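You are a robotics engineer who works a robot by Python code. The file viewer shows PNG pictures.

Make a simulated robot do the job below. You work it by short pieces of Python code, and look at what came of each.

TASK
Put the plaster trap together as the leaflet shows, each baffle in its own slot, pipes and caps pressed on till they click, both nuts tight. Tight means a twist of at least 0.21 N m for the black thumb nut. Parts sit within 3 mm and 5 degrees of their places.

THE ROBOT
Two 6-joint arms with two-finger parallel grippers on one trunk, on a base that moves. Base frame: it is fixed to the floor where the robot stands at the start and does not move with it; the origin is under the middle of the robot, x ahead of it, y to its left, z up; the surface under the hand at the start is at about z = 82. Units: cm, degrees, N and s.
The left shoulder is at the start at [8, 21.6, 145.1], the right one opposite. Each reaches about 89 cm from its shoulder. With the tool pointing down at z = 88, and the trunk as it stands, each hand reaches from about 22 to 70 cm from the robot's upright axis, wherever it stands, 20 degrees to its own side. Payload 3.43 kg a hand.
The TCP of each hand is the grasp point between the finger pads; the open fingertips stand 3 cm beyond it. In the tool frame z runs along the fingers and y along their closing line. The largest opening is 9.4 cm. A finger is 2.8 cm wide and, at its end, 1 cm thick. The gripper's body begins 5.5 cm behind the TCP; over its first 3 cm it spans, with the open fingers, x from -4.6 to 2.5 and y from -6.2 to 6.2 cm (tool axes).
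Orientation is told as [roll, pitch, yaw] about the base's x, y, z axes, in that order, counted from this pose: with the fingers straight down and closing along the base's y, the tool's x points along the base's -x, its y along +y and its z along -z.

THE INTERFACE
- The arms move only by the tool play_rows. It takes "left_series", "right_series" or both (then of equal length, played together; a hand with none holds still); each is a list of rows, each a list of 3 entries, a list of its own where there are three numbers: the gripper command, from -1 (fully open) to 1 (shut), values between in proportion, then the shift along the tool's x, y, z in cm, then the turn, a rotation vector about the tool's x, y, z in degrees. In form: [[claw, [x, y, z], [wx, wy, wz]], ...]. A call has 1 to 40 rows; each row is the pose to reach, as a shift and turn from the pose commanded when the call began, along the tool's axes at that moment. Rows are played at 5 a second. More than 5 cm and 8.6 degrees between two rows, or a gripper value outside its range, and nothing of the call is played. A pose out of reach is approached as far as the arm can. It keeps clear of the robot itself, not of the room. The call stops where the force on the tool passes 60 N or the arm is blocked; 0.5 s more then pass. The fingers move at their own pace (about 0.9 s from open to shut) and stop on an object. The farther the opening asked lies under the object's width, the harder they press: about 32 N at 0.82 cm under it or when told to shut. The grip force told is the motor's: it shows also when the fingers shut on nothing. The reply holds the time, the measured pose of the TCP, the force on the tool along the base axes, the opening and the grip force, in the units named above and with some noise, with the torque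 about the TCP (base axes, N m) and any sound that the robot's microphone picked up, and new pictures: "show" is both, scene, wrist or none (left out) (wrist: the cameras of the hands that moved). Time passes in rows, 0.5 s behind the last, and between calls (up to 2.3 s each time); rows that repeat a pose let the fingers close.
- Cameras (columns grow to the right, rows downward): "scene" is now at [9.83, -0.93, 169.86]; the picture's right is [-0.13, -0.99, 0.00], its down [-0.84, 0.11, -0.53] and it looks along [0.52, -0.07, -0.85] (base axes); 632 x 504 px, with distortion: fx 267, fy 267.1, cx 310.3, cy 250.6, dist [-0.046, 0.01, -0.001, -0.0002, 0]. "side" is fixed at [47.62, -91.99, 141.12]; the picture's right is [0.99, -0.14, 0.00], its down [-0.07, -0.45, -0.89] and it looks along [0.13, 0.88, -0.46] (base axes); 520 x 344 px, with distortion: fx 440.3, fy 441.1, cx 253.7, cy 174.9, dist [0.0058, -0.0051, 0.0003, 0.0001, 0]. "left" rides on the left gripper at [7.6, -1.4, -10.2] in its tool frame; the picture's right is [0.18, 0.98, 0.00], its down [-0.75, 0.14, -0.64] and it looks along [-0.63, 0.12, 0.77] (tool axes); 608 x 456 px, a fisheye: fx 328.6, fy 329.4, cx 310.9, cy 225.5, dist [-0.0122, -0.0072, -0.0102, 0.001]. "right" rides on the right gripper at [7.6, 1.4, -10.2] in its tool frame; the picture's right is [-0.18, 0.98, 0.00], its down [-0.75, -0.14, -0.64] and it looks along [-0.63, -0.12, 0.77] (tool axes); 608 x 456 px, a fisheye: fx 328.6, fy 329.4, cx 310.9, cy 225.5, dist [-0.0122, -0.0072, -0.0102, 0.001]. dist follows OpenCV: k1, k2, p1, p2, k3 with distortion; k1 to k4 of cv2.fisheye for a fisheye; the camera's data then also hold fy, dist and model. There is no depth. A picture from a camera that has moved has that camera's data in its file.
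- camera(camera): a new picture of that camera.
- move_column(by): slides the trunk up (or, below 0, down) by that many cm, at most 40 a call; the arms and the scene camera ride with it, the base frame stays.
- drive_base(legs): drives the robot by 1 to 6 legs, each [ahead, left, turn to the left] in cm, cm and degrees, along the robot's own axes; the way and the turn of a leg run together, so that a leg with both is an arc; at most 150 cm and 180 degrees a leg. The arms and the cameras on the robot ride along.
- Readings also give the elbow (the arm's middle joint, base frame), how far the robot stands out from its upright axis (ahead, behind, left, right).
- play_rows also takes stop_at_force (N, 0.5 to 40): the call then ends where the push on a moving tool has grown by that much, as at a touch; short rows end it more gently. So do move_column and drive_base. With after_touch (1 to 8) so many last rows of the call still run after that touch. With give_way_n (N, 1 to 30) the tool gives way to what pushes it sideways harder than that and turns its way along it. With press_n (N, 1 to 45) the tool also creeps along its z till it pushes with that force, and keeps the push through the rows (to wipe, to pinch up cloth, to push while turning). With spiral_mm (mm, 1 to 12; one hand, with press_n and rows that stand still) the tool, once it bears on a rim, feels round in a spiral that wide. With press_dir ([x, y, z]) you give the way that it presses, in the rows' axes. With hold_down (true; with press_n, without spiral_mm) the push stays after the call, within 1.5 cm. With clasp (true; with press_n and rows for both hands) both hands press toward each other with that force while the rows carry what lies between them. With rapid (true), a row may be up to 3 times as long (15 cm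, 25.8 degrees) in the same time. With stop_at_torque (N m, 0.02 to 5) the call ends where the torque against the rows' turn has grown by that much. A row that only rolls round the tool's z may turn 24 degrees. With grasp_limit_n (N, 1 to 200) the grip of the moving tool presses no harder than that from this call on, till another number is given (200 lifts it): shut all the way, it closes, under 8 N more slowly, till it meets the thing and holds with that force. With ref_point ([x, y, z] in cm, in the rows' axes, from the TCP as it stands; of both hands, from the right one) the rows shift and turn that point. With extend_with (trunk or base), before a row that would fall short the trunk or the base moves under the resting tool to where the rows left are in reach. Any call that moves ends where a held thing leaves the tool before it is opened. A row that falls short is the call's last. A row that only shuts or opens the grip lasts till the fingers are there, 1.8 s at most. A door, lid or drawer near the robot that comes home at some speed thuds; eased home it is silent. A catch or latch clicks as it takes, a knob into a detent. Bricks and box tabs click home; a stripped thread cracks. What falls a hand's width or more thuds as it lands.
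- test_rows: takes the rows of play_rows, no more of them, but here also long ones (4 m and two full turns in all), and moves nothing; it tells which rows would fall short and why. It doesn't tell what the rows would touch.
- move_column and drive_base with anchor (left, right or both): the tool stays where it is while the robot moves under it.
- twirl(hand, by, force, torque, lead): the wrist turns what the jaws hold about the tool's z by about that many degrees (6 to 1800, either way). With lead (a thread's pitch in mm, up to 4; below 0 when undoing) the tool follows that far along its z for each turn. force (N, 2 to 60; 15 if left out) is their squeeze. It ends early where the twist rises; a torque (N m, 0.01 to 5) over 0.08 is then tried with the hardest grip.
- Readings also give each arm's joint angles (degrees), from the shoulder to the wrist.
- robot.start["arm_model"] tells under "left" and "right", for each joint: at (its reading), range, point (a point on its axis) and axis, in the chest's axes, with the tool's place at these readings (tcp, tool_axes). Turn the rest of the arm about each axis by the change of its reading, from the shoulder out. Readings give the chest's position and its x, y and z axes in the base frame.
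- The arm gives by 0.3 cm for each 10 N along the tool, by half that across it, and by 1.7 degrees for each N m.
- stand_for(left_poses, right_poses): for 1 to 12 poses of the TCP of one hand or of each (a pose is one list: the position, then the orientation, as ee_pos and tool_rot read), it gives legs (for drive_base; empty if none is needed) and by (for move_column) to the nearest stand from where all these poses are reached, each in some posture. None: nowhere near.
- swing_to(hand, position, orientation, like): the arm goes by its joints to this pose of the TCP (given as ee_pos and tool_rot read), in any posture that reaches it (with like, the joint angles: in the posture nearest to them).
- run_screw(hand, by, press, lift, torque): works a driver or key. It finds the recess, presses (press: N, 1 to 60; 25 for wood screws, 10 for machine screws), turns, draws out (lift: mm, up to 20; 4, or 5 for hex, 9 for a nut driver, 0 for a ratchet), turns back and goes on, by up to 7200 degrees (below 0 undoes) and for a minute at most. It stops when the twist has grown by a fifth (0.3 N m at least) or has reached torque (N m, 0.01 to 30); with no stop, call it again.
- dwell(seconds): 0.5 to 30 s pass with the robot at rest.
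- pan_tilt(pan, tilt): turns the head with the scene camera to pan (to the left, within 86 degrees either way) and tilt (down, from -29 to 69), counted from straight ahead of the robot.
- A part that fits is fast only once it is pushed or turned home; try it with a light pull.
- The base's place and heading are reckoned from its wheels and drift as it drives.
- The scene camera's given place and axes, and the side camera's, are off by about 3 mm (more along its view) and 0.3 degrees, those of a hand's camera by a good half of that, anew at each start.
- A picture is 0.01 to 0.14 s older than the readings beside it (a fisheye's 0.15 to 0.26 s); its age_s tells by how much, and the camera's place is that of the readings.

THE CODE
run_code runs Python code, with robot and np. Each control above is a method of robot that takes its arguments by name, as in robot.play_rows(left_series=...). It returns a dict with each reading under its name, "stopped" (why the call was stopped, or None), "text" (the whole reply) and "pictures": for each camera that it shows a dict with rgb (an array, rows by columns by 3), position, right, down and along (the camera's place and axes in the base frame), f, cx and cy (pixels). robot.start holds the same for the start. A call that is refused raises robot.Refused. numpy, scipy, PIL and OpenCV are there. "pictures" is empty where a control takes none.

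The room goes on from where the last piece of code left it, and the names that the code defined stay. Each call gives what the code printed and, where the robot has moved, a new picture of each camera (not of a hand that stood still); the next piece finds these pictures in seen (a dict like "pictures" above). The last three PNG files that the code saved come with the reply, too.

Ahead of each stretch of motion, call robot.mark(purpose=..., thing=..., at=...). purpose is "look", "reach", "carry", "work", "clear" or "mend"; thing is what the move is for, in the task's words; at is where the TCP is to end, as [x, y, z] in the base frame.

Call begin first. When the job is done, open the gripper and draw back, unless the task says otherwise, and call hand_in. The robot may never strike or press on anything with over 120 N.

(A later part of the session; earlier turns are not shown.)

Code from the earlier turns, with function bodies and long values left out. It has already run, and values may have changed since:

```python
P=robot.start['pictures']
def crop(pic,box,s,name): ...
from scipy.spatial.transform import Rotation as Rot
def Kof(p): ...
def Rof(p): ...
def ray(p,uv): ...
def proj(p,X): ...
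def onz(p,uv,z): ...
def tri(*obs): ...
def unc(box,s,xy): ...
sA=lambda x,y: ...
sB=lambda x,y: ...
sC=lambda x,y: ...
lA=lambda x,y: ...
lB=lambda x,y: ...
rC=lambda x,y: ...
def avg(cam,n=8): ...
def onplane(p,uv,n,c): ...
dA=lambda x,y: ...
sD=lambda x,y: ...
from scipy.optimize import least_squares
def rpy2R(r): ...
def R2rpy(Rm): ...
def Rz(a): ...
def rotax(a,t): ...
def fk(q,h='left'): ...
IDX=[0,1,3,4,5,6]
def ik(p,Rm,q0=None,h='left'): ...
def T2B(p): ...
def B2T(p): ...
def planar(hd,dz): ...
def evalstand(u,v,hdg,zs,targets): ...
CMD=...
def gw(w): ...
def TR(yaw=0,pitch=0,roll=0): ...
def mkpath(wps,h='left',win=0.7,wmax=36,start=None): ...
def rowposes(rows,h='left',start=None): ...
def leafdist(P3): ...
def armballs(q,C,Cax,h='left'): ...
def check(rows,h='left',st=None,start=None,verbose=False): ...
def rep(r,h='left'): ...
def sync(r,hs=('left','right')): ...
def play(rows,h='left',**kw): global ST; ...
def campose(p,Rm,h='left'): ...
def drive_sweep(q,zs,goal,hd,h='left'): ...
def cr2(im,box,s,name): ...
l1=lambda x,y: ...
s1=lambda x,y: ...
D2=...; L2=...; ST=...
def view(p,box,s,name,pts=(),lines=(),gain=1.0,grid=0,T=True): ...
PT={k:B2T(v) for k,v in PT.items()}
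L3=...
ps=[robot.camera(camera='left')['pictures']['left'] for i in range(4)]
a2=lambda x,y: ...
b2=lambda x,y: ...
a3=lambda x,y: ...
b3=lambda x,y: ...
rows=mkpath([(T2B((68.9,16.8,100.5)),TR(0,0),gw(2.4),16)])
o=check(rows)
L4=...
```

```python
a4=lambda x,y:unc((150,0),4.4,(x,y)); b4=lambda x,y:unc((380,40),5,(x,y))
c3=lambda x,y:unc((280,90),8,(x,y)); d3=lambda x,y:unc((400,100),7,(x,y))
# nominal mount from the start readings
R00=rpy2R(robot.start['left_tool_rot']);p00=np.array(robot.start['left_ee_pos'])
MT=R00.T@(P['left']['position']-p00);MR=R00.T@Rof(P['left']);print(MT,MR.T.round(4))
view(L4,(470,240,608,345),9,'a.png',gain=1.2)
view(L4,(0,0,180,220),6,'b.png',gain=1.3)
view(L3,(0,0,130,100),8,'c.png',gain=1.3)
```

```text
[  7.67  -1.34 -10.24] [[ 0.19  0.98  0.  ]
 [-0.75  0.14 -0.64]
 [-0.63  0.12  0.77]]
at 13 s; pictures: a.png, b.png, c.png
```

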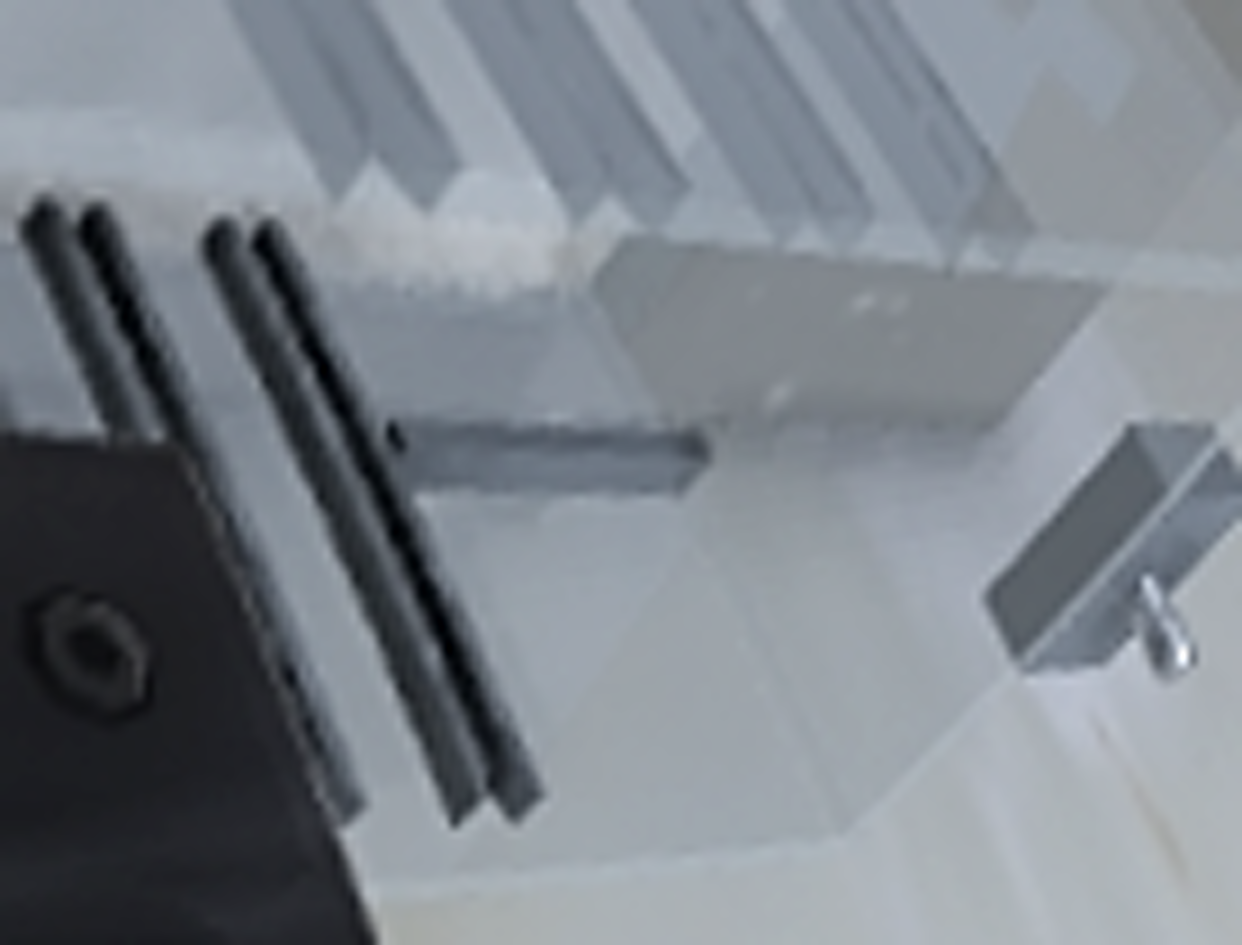

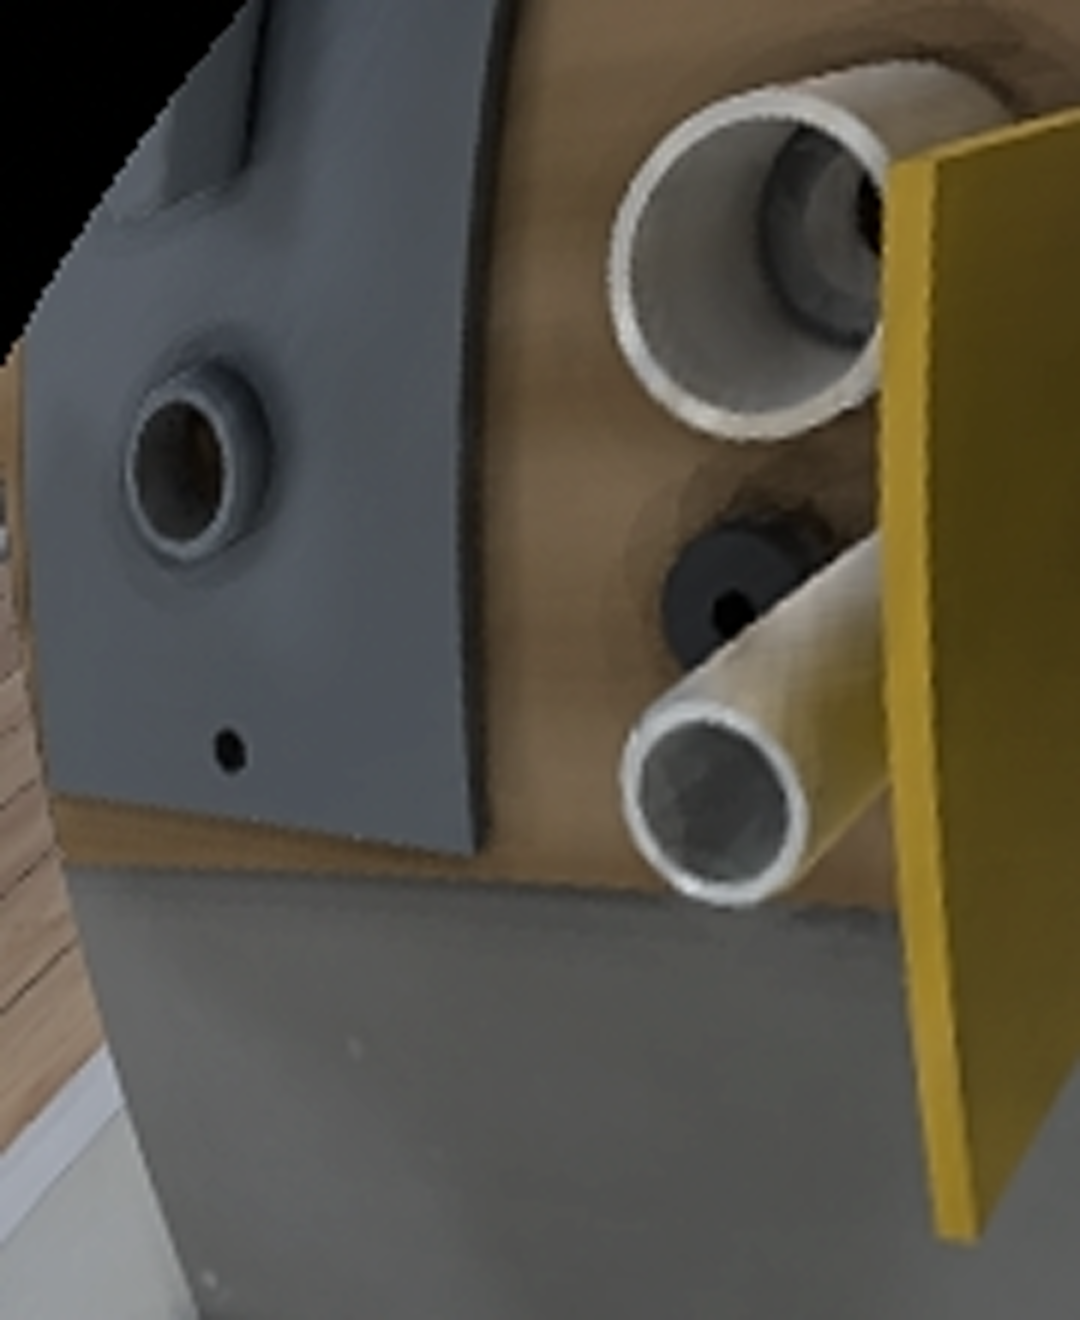

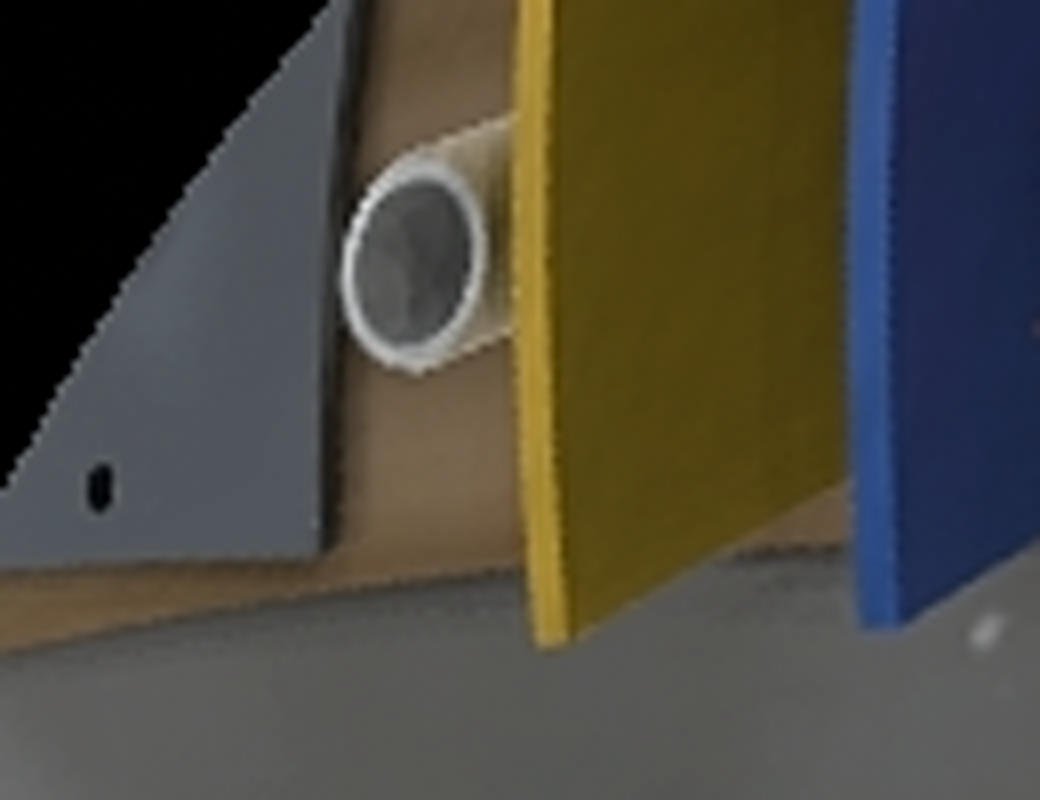

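```python
c4=lambda x,y:unc((470,240),9,(x,y)); d4=lambda x,y:unc((0,0),6,(x,y)); e3=lambda x,y:unc((0,0),8,(x,y))
Rm=rpy2R(ST['left_tool_rot']);print(Rm.T@(L4['position']-np.array(ST['left_ee_pos'])),(Rm.T@Rof(L4)).T.round(4).tolist())
print(MT.tolist(),MR.T.round(4).tolist())
VW={'2':L2,'3':L3,'4':L4}
OB={
 'bF':{'2':a2(775,366),'3':b3(52,393),'4':a4(318,946)},
 'rF':{'2':a2(928,253),'3':b3(298,394),'4':a4(614,984)},
 'gF':{'2':a2(1113,130),'3':b3(585,411)},
 'yF':{'2':a2(653,467),'3':e3(553,647),'4':d4(957,1242)},
 'yN':{'2':a2(184,208),'4':d4(911,166)},
 'bN':{'2':a2(281,68),'4':a4(369,125)},
 'sR':{'2':b2(287,320),'3':c3(111,757)},
 'sL':{'3':d3(1179,937),'4':c4(1177,660)},
 'blk':{'2':b2(258,378),'3':b3(872,958)},
 'rib4a':{'2':b2(870,325),'3':c3(699,1150)},'rib4b':{'2':b2(940,306),'3':c3(801,1167)},
 'corner':{'2':b2(549,497),'3':c3(163,1171)},
 'lidhole':{'2':a2(362,521),'3':e3(99,488),'4':d4(230,750)},
 'lidcorner':{'2':a2(505,459),'3':e3(319,554),'4':d4(474,855)},
 'collar':{'2':a2(203,452),'4':d4(179,474)},
 'pipe':{'2':a2(434,392),'3':e3(414,262),'4':d4(715,802)},
 'spot1':{'2':a2(852,246),'3':b3(117,395),'4':a4(180,729)},
 'spot2':{'3':a3(764,222),'4':b4(818,564)},
 'spot3':{'3':a3(576,162),'4':b4(661,513)},
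 'spot4':{'3':a3(828,188),'4':b4(881,524)},
 'spot5':{'3':a3(730,308),'4':b4(771,651)},
 'spot6':{'3':a3(465,183),'4':b4(553,539)},
 'spot7':{'3':d3(881,861),'4':c4(779,394)},
 'plateR':{'3':b3(990,237),'4':b4(71,567)},
 'plateL':{'3':d3(1029,152),'4':b4(1046,829)},
 'blkLa':{'3':d3(995,888),'4':c4(984,599)},'blkLb':{'3':d3(1114,709),'4':c4(1130,427)},
 'ledge':{'3':d3(750,800),'4':c4(712,458)},
}
FING=[(a4(595,618),-1.23),(a4(848,663),1.23),(b3(555,652),-4.69),(a3(492,727),4.69)]
def camfix(p,he,dv=None):
    c=dict(p);Rc=Rof(p);Rt=Rc@MR.T
    c['position']=p['position']+Rt@he[:3];Rn=Rt@Rot.from_rotvec(he[3:6],degrees=True).as_matrix()@MR
    if dv is not None:
        c['position']=c['position']+dv[:3];Rn=Rot.from_rotvec(dv[3:],degrees=True).as_matrix()@Rn
    c['right'],c['down'],c['along']=Rn.T;return c
def toolcam(he):
    c=dict(P['left']);c['position']=MT.copy();c['right'],c['down'],c['along']=MR.T;return camfix(c,he)
def BA(sp=0.02,sr=0.04,show=True):
    ks=list(OB);vs=list(VW);X0=np.array([tri(*[(VW[v],uv) for v,uv in OB[k].items()])[0] for k in ks])
    byv={v:([i for i,k in enumerate(ks) if v in OB[k]],np.array([OB[k][v] for k in ks if v in OB[k]])) for v in vs}
    def f(x):
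        he=x[:6];fx=x[6:9];dv=x[9:9+6*len(vs)].reshape(-1,6);X=x[9+6*len(vs):].reshape(-1,3);res=[he[:3]/.15,he[3:]/.17,[(fx[0]-1.2)/.2,(fx[1]-3)/.15,fx[2]/.1],(dv[:,:3]/sp).ravel(),(dv[:,3:]/sr).ravel()]
        for v,d in zip(vs,dv):
            ii,uv=byv[v]
            if len(ii): res.append(((proj(camfix(VW[v],he,d),X[ii])-uv)/.4).ravel())
        tc=toolcam(he)
        for uv,y in FING: res.append((proj(tc,[fx[0],y+np.sign(y)*fx[2],fx[1]])-uv)/.7)
        return np.concatenate(res)
    s=least_squares(f,np.r_[np.zeros(6),1.2,3,0,np.zeros(6*len(vs)),X0.ravel()],loss='soft_l1',f_scale=2)
    x=s.x;he=x[:6];dv=x[9:9+6*len(vs)].reshape(-1,6);X=x[9+6*len(vs):].reshape(-1,3)
    cov=np.linalg.pinv(s.jac.T@s.jac);sd=np.sqrt(np.diag(cov))
    print('he',he,'sd',sd[:6],'fing',x[6:9],'cost',round(s.cost,1),'n',len(s.fun)-len(x));print(dv)
    C={v:camfix(VW[v],he,d) for v,d in zip(vs,dv)}
    if show:
        for k,xx,ss in zip(ks,X,sd[9+6*len(vs):].reshape(-1,3)): print(k,B2T(xx),ss,[round(float(np.linalg.norm(proj(C[v],xx)-uv)),1) for v,uv in OB[k].items()])
        print('fing res',s.fun[-2*len(FING):]*.7)
    return he,C,{k:B2T(xx) for k,xx in zip(ks,X)}
HE,CV,XP=BA()
```

```text
[  7.7   -1.34 -10.26] [[0.1831, 0.9831, 0.0005], [-0.7533, 0.1408, -0.6425], [-0.6316, 0.1173, 0.7663]]
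[7.667667031198274, -1.3433846428611127, -10.240000000000009] [[0.1863, 0.9825, 0.0], [-0.7533, 0.1428, -0.6421], [-0.6308, 0.1196, 0.7666]]
he [ 0.3  -0.06 -0.23 -0.1   0.04 -0.14] sd [0.07 0.04 0.09 0.1  0.12 0.13] fing [1.55 3.03 0.1 ] cost 20.2 n 50
[[ 0.01  0.01  0.   -0.   -0.01  0.02]
 [-0.01 -0.02  0.01 -0.07  0.01 -0.02]
 [ 0.    0.01 -0.01  0.06  0.01  0.  ]]
bF [74.75 12.06 94.27] [0.07 0.06 0.12] [0.6, 0.5, 0.1]
rF [74.71 16.56 94.28] [0.06 0.05 0.11] [0.4, 0.4, 0.2]
gF [74.73 21.09 94.27] [0.07 0.09 0.2 ] [0.0, 0.0]
yF [74.84  7.52 94.22] [0.07 0.08 0.13] [0.1, 0.1, 0.2]
yN [62.97  7.49 94.27] [0.07 0.09 0.16] [0.1, 0.0]
bN [62.92 11.98 94.24] [0.06 0.05 0.15] [0.7, 0.3]
sR [81.44 27.79 96.06] [0.12 0.07 0.17] [0.2, 0.1]
sL [81.03 58.15 96.36] [0.27 0.28 0.23] [0.4, 0.5]
blk [83.31 26.38 94.77] [0.14 0.09 0.19] [0.2, 0.2]
rib4a [87.34 35.74 93.87] [0.19 0.07 0.19] [0.2, 0.2]
rib4b [87.28 37.02 93.98] [0.19 0.07 0.18] [0.2, 0.2]
corner [88.06 29.33 94.64] [0.19 0.09 0.2 ] [0.2, 0.2]
lidhole [ 74.49 -13.82  83.14] [0.09 0.35 0.32] [0.1, 0.1, 0.1]
lidcorner [76.51 -7.27 83.3 ] [0.09 0.24 0.27] [0.1, 0.4, 0.2]
collar [ 68.41 -13.45  83.94] [0.13 0.59 0.54] [0.7, 0.3]
pipe [70.49  3.94 92.32] [0.07 0.11 0.15] [0.2, 0.2, 0.0]
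spot1 [79.17  5.92 81.58] [0.08 0.12 0.2 ] [0.2, 0.1, 0.0]
spot2 [68.95 45.23 81.71] [0.12 0.14 0.23] [0.1, 0.2]
spot3 [69.21 39.81 81.71] [0.1  0.11 0.21] [0.0, 0.0]
spot4 [67.34 46.72 81.67] [0.12 0.15 0.24] [0.2, 0.2]
spot5 [71.54 45.13 81.71] [0.12 0.14 0.24] [0.0, 0.0]
spot6 [70.62 37.23 81.76] [0.1  0.09 0.21] [0.0, 0.0]
spot7 [90.84 67.53 81.65] [0.45 0.4  0.41] [0.1, 0.1]
plateR [73.76 26.33 82.39] [0.09 0.06 0.19] [0.0, 0.0]
plateL [73.39 59.5  82.46] [0.2  0.27 0.3 ] [0.1, 0.2]
blkLa [82.85 56.63 93.54] [0.27 0.25 0.24] [0.1, 0.1]
blkLb [79.05 56.75 93.44] [0.23 0.25 0.23] [0.3, 0.4]
ledge [85.79 55.7  88.11] [0.28 0.23 0.28] [0.1, 0.1]
fing res [ 0.2   0.34  0.14 -0.01 -0.18  0.19 -0.19 -0.4 ]
at 13 s; pictures: none, as the robot has not moved
```

```python
print('red near top',B2T(onz(CV['4'],a4(768,176),94.27)),'bottom',B2T(onz(CV['4'],a4(742,103),82.5)))
print('green near top',B2T(onz(CV['4'],a4(1147,265),94.27)),'bottom',B2T(onz(CV['4'],a4(972,152),82.5)))
print('blue bottom',B2T(onz(CV['4'],a4(497,69),82.5)),'yellow bottom',B2T(onz(CV['4'],a4(263,52),82.5)))
GR=np.array([68.83,16.52,94.8])
robot.mark(purpose='reach',thing='red baffle',at=[float(x) for x in T2B(GR)])
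rows=mkpath([(T2B(GR+[0,0,3]),TR(0.5),None,10),(T2B(GR),None,None,7)],win=.5)
rows+= [[1.0]+rows[-1][1:]]
o=check(rows)
r=play(rows,stop_at_force=15)
```

```text
red near top [62.87 16.5  94.27] bottom [62.95 16.55 82.5 ]
green near top [62.85 21.02 94.27] bottom [62.95 21.01 82.5 ]
blue bottom [62.97 11.92 82.5 ] yellow bottom [62.97  7.34 82.5 ]
7 rows; q min [   8.    7.   91.   -0. -107.   16.] max [  9.   8.  99.  -0. -97.  17.] ikerr 0.00 leaflet 7.1 wall 18.3
t 15.9 stopped: None | T [68.79 16.52 94.76] rot [0.3 0.1 0.3] F(T) [-0.19  0.25 -0.5 ] M [ 0.01 -0.02 -0.01] w 0.87 gf 32.0 chest z 150.44
   > left joints allow a turn about the tool's z of: [180.0, -150.0]
   meas-cmd [-0.04  0.   -0.04] [ 0.32 -0.   -0.2 ]
at 16 s; pictures: scene, left, side
```

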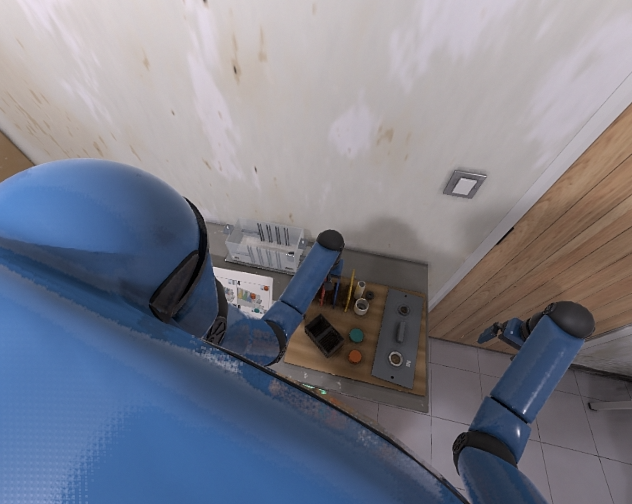

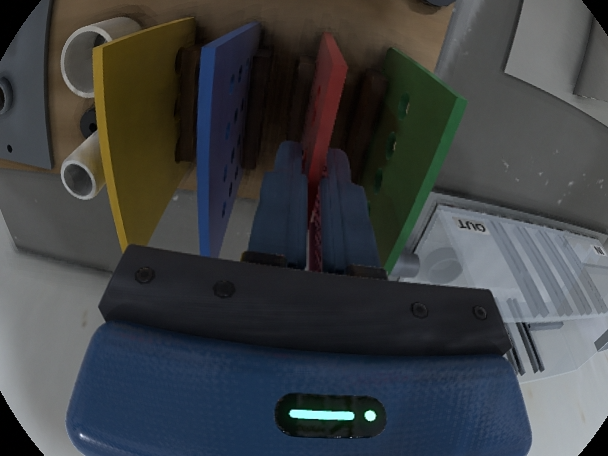

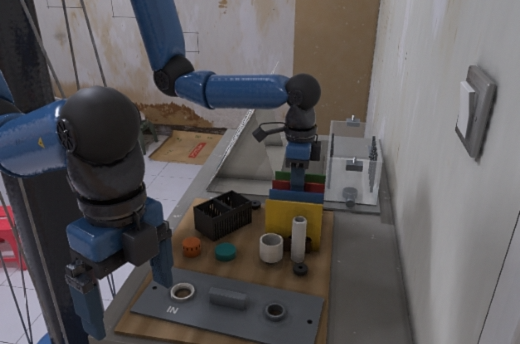

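```python
L5=avg('left',12)
view(L5,(230,20,420,290),5,'a.png',gain=1.5)
view(L5,(400,170,608,390),6,'b.png',gain=1.2)
view(L5,(0,0,280,260),4.5,'c.png',gain=1.3)
print(open('now.json').read()[:1500])
```

```text
{"scene": "pics/180_scene", "right": "pics/180_right", "left": "pics/180_left", "side": "pics/180_side"}
at 16 s; pictures: a.png, b.png, c.png
```

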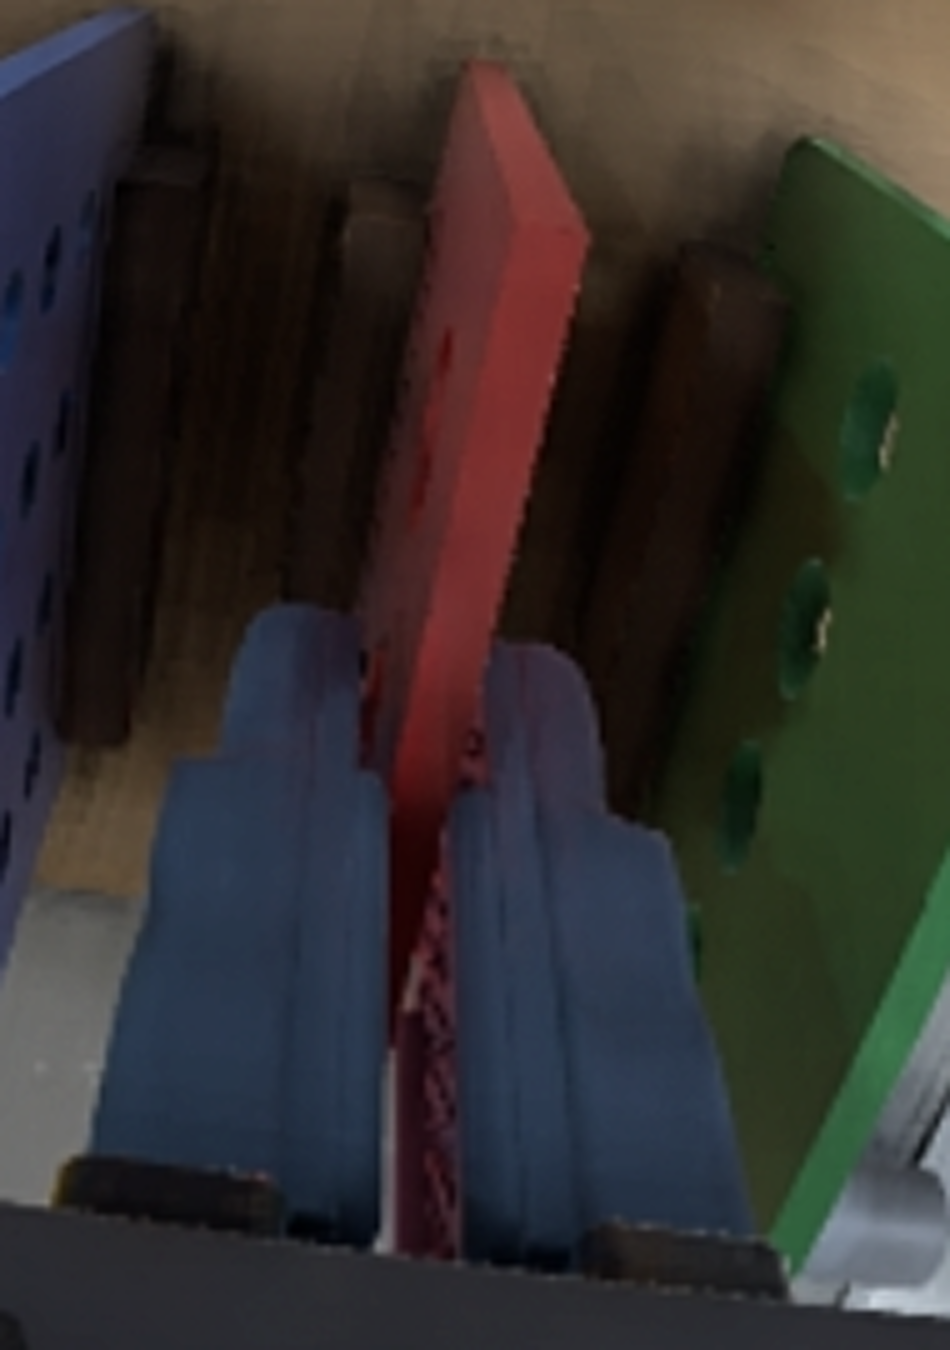

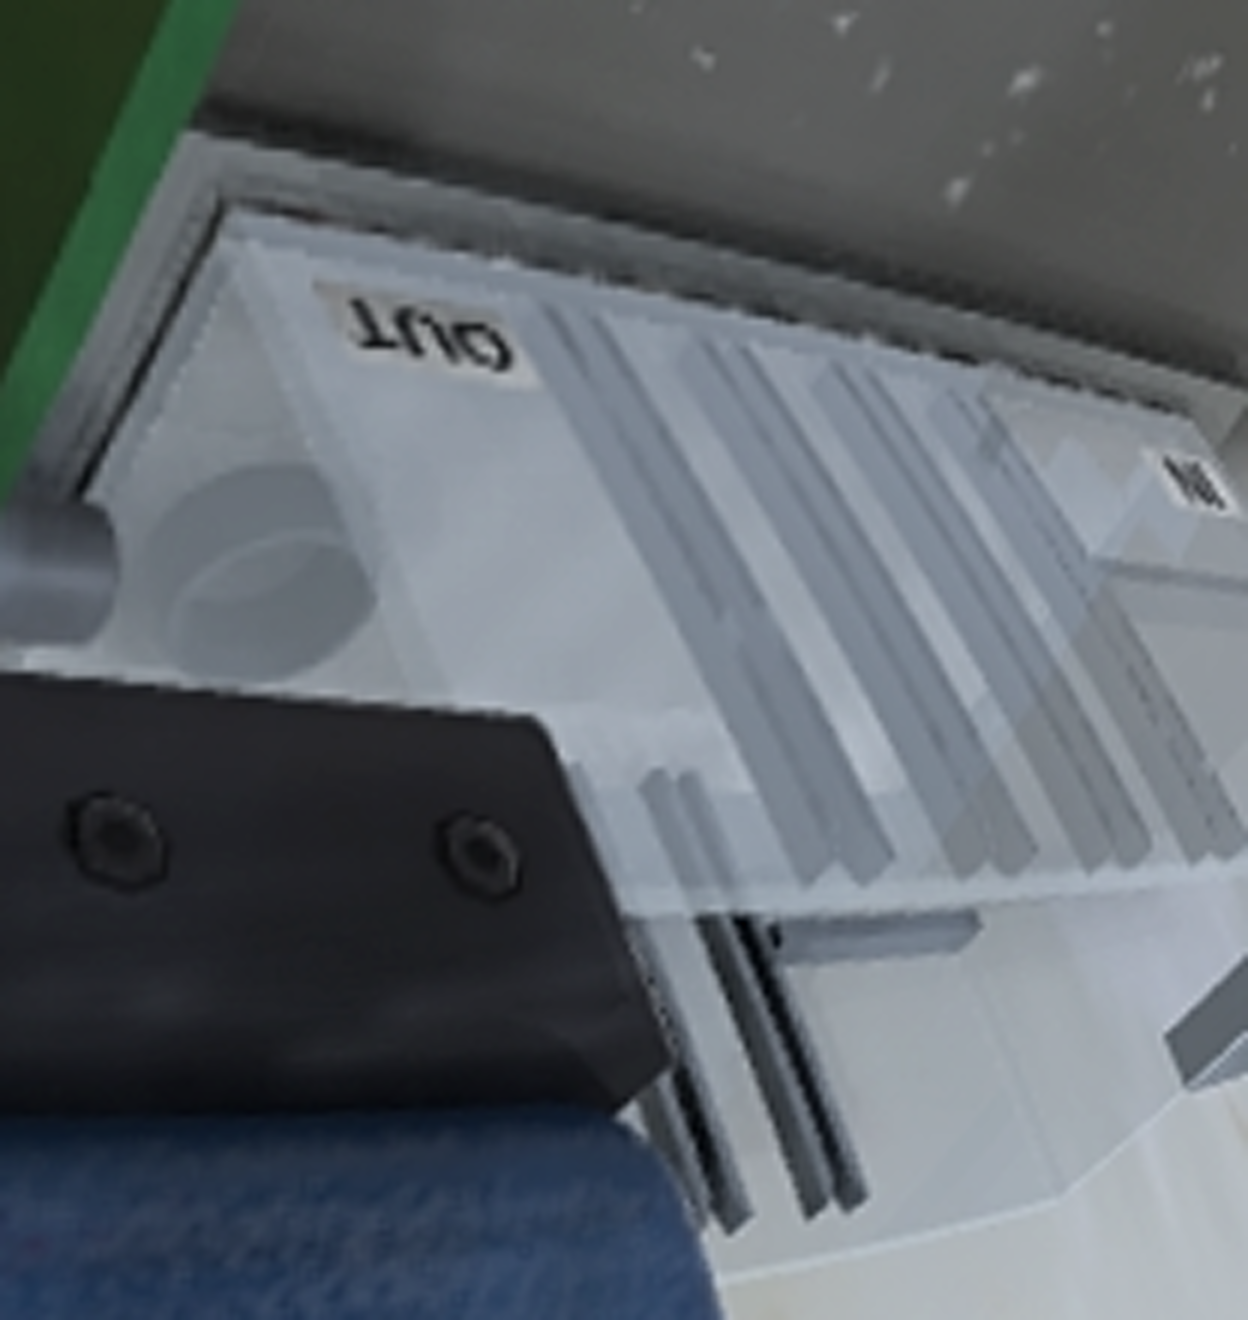

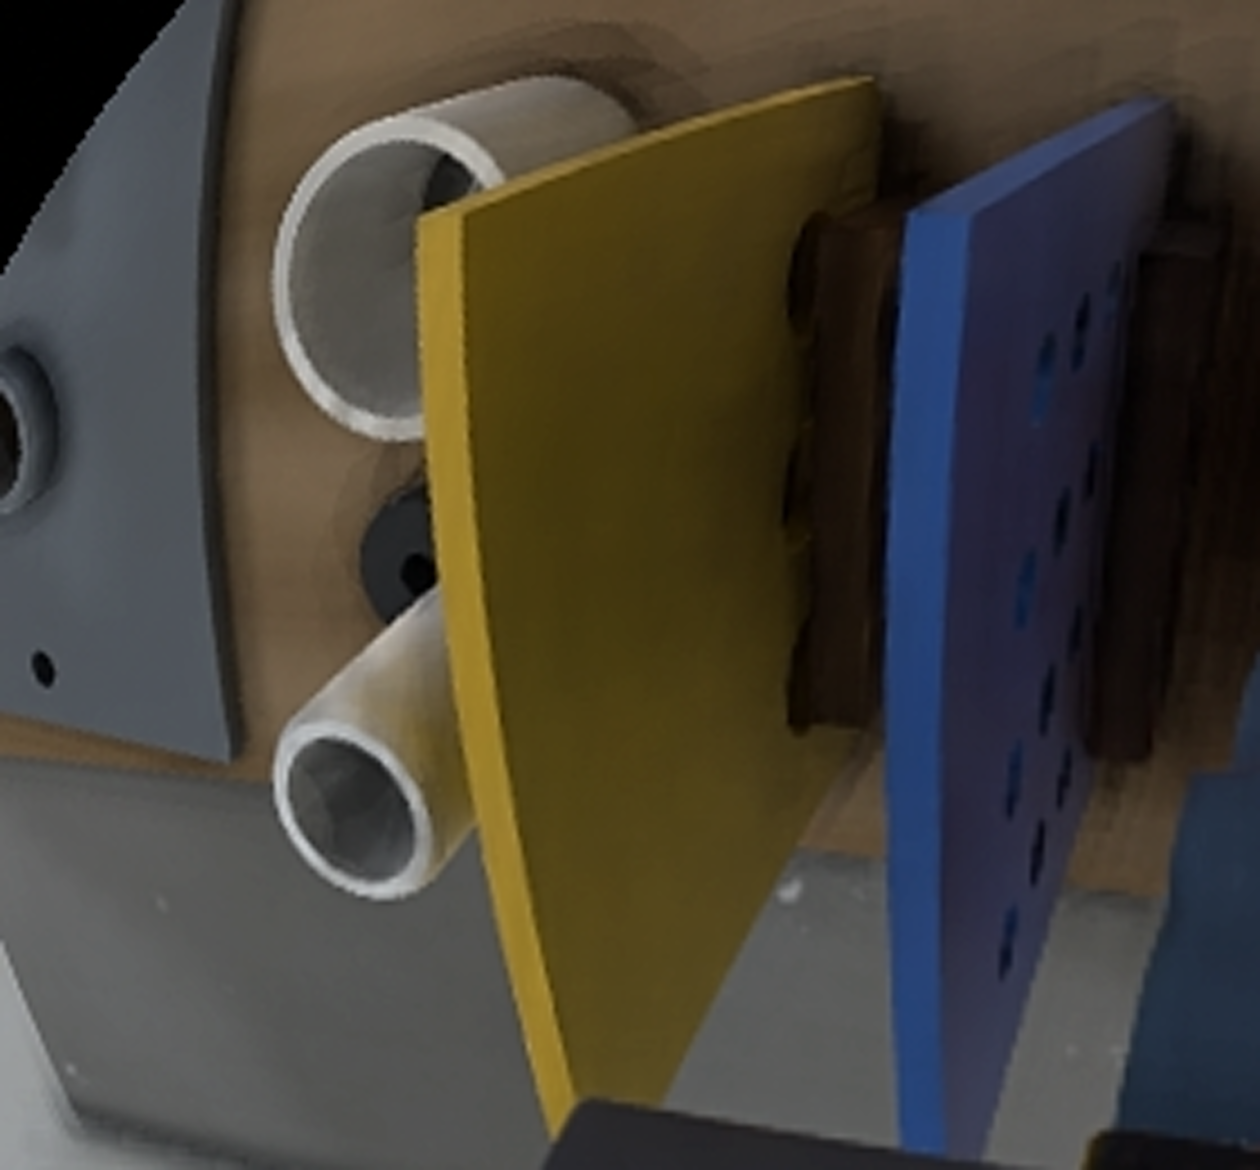

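```python
a5=lambda x,y:unc((230,20),5,(x,y))
for he in (HE,np.zeros(6)):
    tc=toolcam(he);print('he',he)
    for n,q in dict(Lmain0=(385,790),Lmain1=(380,1230),Ltip0=(362,620),Ltip1=(360,765),Rmain0=(455,800),Rmain1=(462,1250),Rtip0=(490,650),Rtip1=(487,785),Ltipout=(220,755),Lstep=(172,763),Rtipout=(606,812),Rstep=(667,835),Lbase=(92,1155),Rbase=(755,1235)).items():
        print(n,onplane(tc,a5(*q),(1,0,0),1.4))
C5=camfix(L5,HE)
print('plate top near',B2T(onz(C5,a5(515,222),94.27)),B2T(onz(C5,a5(589,237),94.27)),'bottom',B2T(onz(C5,a5(470,60),82.5)),B2T(onz(C5,a5(504,63),82.5)))
D5=avg('side',8)
crop(D5,(50,190,200,344),7,'a.png');crop(D2,(260,0,370,110),9,'b.png')
view(L3,(370,150,520,300),7,'c.png',gain=2.2)
```

```text
he [ 0.3  -0.06 -0.23 -0.1   0.04 -0.14]
Lmain0 [ 1.4  -0.29  0.37]
Lmain1 [ 1.4  -0.28 -4.24]
Ltip0 [ 1.4  -0.53  3.3 ]
Ltip1 [ 1.4  -0.49  0.68]
Rmain0 [1.4  0.26 0.39]
Rmain1 [ 1.4   0.18 -4.31]
Rtip0 [1.4  0.67 3.14]
Rtip1 [1.4  0.53 0.69]
Ltipout [ 1.4  -1.59  0.5 ]
Lstep [ 1.4  -1.94  0.28]
Rtipout [1.4  1.5  0.59]
Rstep [1.4  1.99 0.41]
Lbase [ 1.4  -1.92 -3.97]
Rbase [ 1.4   1.99 -3.91]
he [0. 0. 0. 0. 0. 0.]
Lmain0 [ 1.4  -0.32  0.08]
Lmain1 [ 1.4 -0.3 -4.3]
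Ltip0 [ 1.4  -0.55  2.87]
Ltip1 [ 1.4  -0.51  0.38]
Rmain0 [1.4  0.21 0.1 ]
Rmain1 [ 1.4   0.14 -4.37]
Rtip0 [1.4  0.59 2.71]
Rtip1 [1.4  0.46 0.39]
Ltipout [ 1.4  -1.55  0.21]
Lstep [ 1.4  -1.89 -0.  ]
Rtipout [1.4  1.39 0.29]
Rstep [1.4  1.85 0.11]
Lbase [ 1.4  -1.86 -4.04]
Rbase [ 1.4   1.86 -3.99]
plate top near [62.96 16.26 94.27] [62.95 16.76 94.27] bottom [63.03 16.48 82.5 ] [62.97 16.93 82.5 ]
at 16 s; pictures: a.png, b.png, c.png
```

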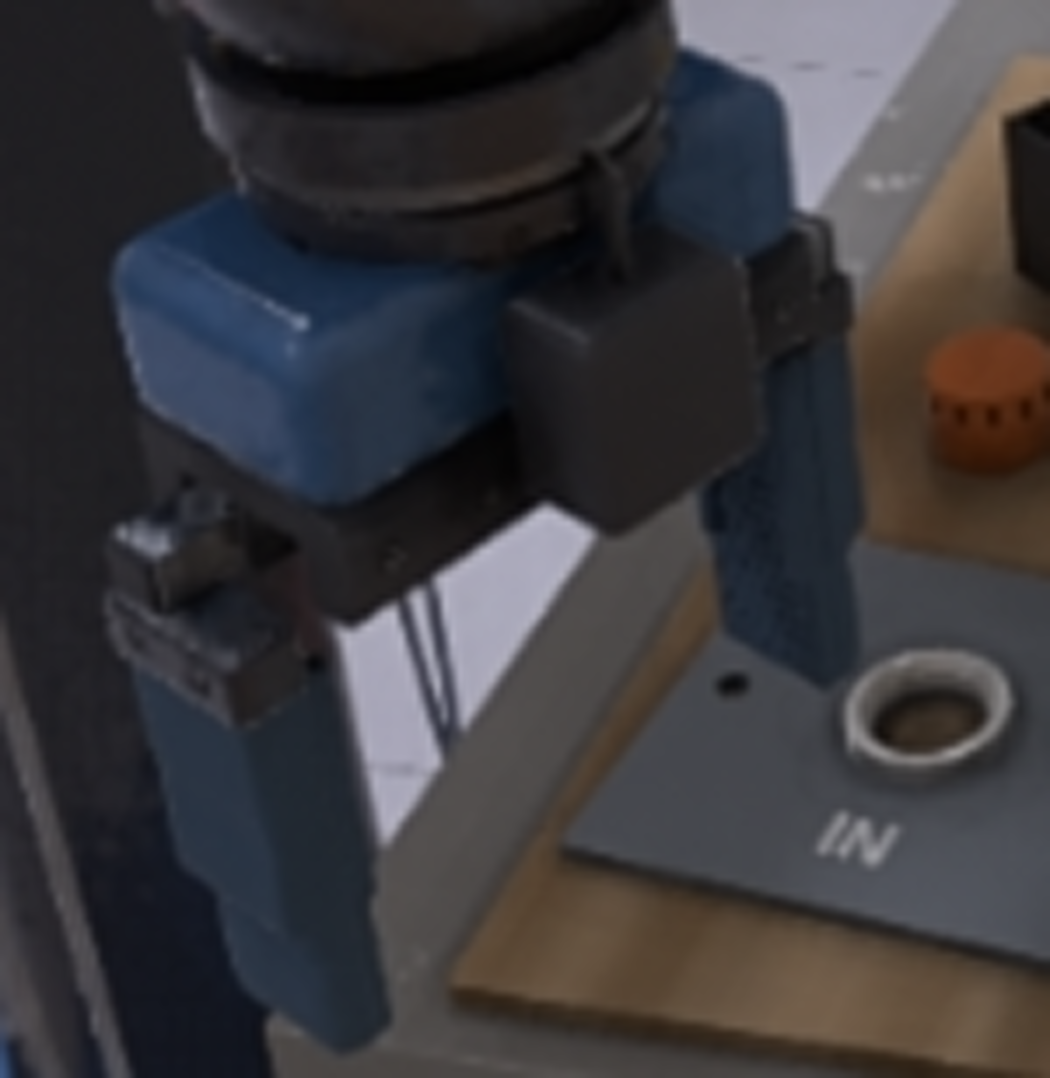

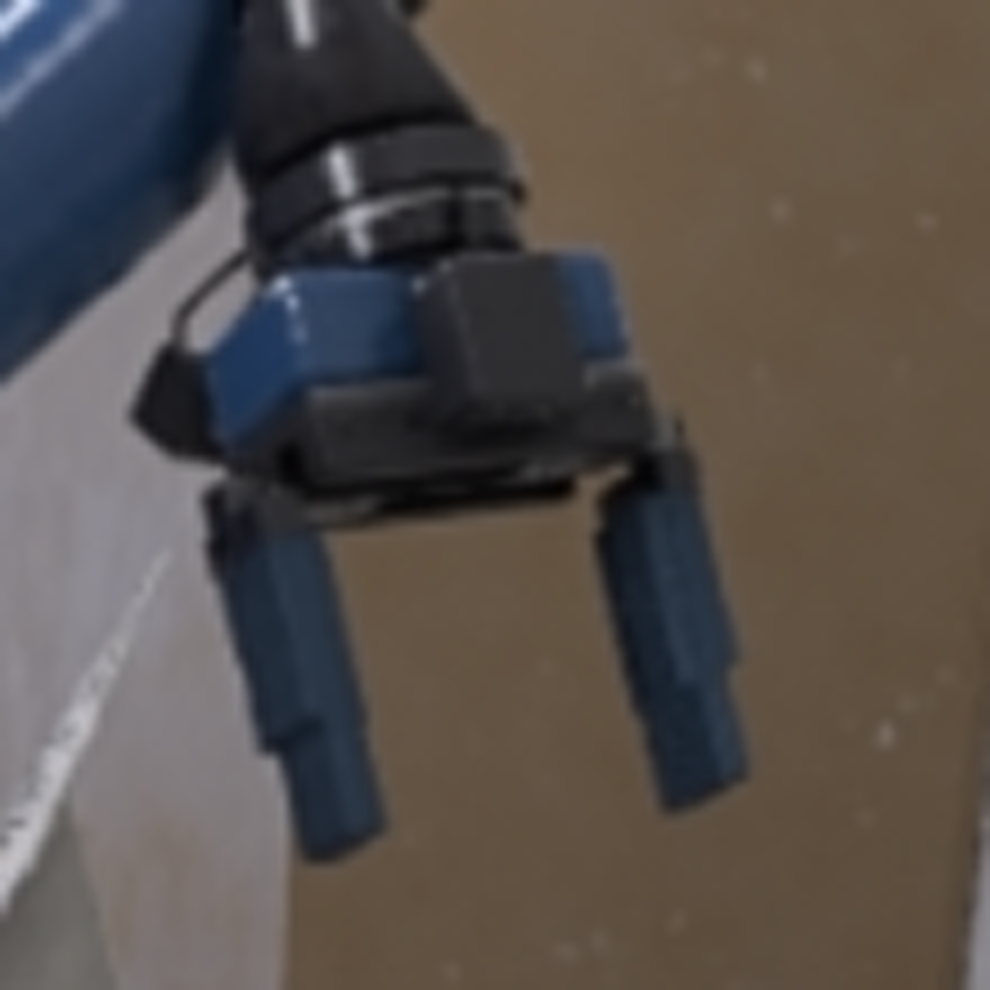

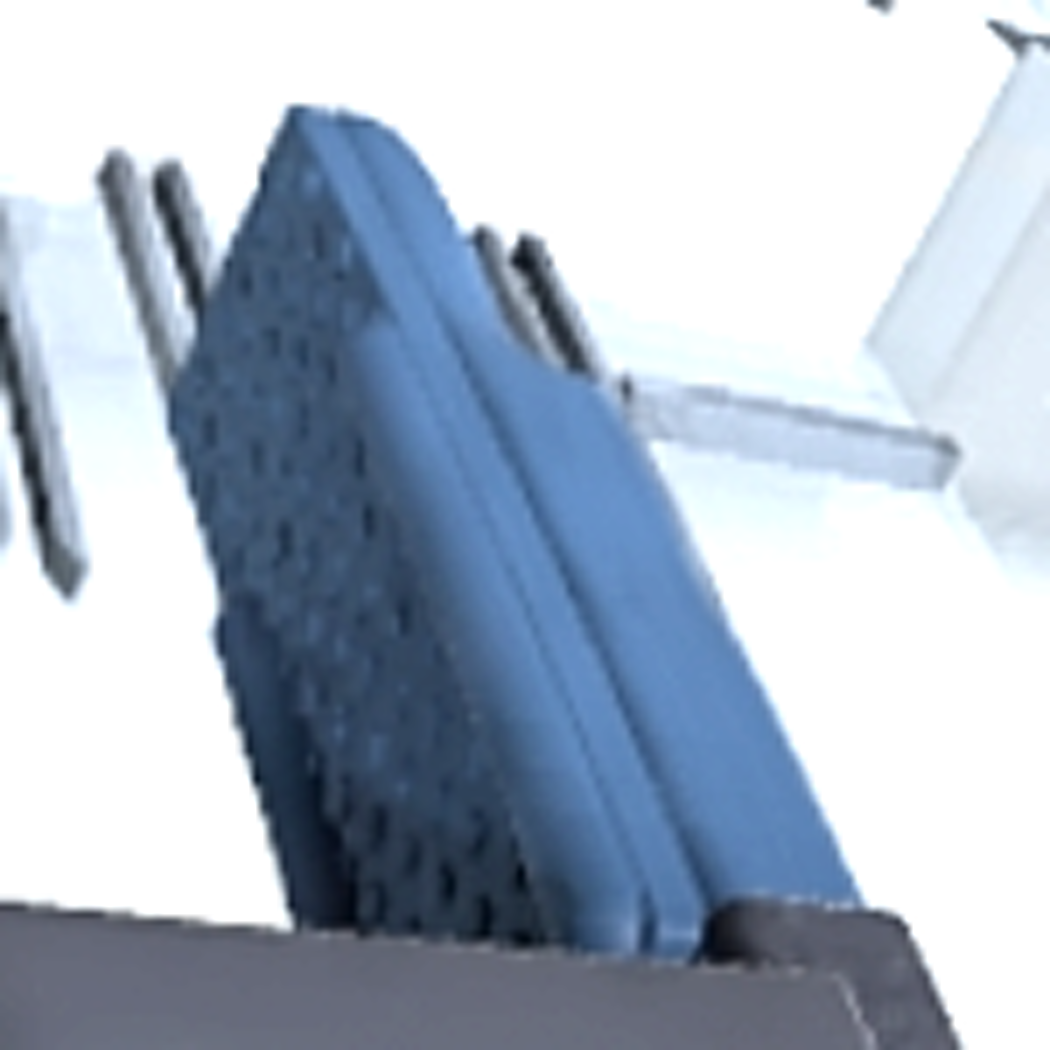

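```python
def probe(pT,Rm,st=None):
    st=st or ST;C=np.array(st['chest position']);Cax=np.array(st['chest axes']).T
    q,e=ik(Cax.T@(T2B(pT)-C),Cax.T@Rm,np.array(st['left_joint angles'],float));Bp,Br=armballs(q,C,Cax);Bt=B2T(Bp);d=leafdist(Bt)-Br
    print(np.array(pT),'q',q[IDX].round(0),'err %.2f leaf %.1f (ball %d)'%(e,d.min(),d.argmin()))
for v in (45.4,42.4,39.4,36.4):
    probe((81.3,v,93),TR(.5));
for v in (45.4,36.4,25,17):
    probe((81.3,v,108),TR(.5))
probe((75,17,108),TR(.5));probe((81.3,32,93),TR(.5));probe((81.3,32,91),TR(.5))
probe((81.1,58.1,98.5),TR(0));probe((81.1,52.5,95),TR(0));probe((71.3,-.8,85.5),TR(0))
```

```text
[81.3 45.4 93. ] q [ 44.  33.  48.  -0. -81. -19.] err 0.00 leaf 4.8 (ball 2)
[81.3 42.4 93. ] q [ 41.  31.  52.  -0. -83. -16.] err 0.00 leaf 4.1 (ball 2)
[81.3 39.4 93. ] q [ 37.  29.  54.  -0. -84. -12.] err 0.00 leaf 3.6 (ball 2)
[81.3 36.4 93. ] q [ 34.  28.  57.  -0. -85.  -9.] err 0.00 leaf 3.2 (ball 2)
[ 81.3  45.4 108. ] q [  44.   32.   76.   -0. -109.  -19.] err 0.00 leaf 8.7 (ball 1)
[ 81.3  36.4 108. ] q [  34.   29.   83.   -0. -111.   -9.] err 0.00 leaf 7.7 (ball 1)
[ 81.3  25.  108. ] q [  21.   28.   84.   -0. -112.    4.] err 0.00 leaf 7.9 (ball 1)
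[ 81.3  17.  108. ] q [  13.   29.   82.   -0. -111.   13.] err 0.00 leaf 10.0 (ball 1)
[ 75  17 108] q [  11.   20.   97.   -0. -117.   14.] err 0.00 leaf 9.3 (ball 2)
[81.3 32.  93. ] q [ 29.  27.  59.  -0. -85.  -4.] err 0.00 leaf 2.8 (ball 2)
[81.3 32.  91. ] q [ 29.  28.  53.  -0. -81.  -4.] err 0.00 leaf 2.5 (ball 2)
[81.1 58.1 98.5] q [ 55.  45.  37.  -0. -82. -31.] err 0.00 leaf 10.3 (ball 2)
[81.1 52.5 95. ] q [ 51.  39.  41.  -0. -80. -26.] err 0.00 leaf 7.3 (ball 2)
[71.3 -0.8 85.5] q [-10.  31.  38.  -0. -68.  35.] err 0.00 leaf 15.8 (ball 1)
at 16 s; pictures: none, as the robot has not moved
```

```python
GR=np.array([68.88,16.52,92.8])
robot.mark(purpose='mend',thing='red baffle',at=[float(x) for x in T2B(GR)])
rows=[[gw(1.9),[0,0,0],[0,0,0]]]
rows+=mkpath([(T2B(GR),TR(0.5,0,-0.2),gw(1.9),6)],win=.4,start=[CMD['left'][0],CMD['left'][1],gw(1.9)])
rows+= [[1.0]+rows[-1][1:]]
r=play(rows,stop_at_force=15)
L6=avg('left',12)
view(L6,(230,20,420,290),5,'a.png',gain=1.5)
```

```text
t 18.2 stopped: None | T [68.7  16.61 92.72] rot [0.  0.2 0.3] F(T) [-0.64  0.31  0.3 ] M [ 0.02  0.04 -0.01] w 0.88 gf 32.0 chest z 150.44
   > left joints allow a turn about the tool's z of: [180.0, -150.0]
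   meas-cmd [-0.18  0.09 -0.08] [ 0.25  0.12 -0.2 ]
at 18 s; pictures: scene, left, side, a.png
```

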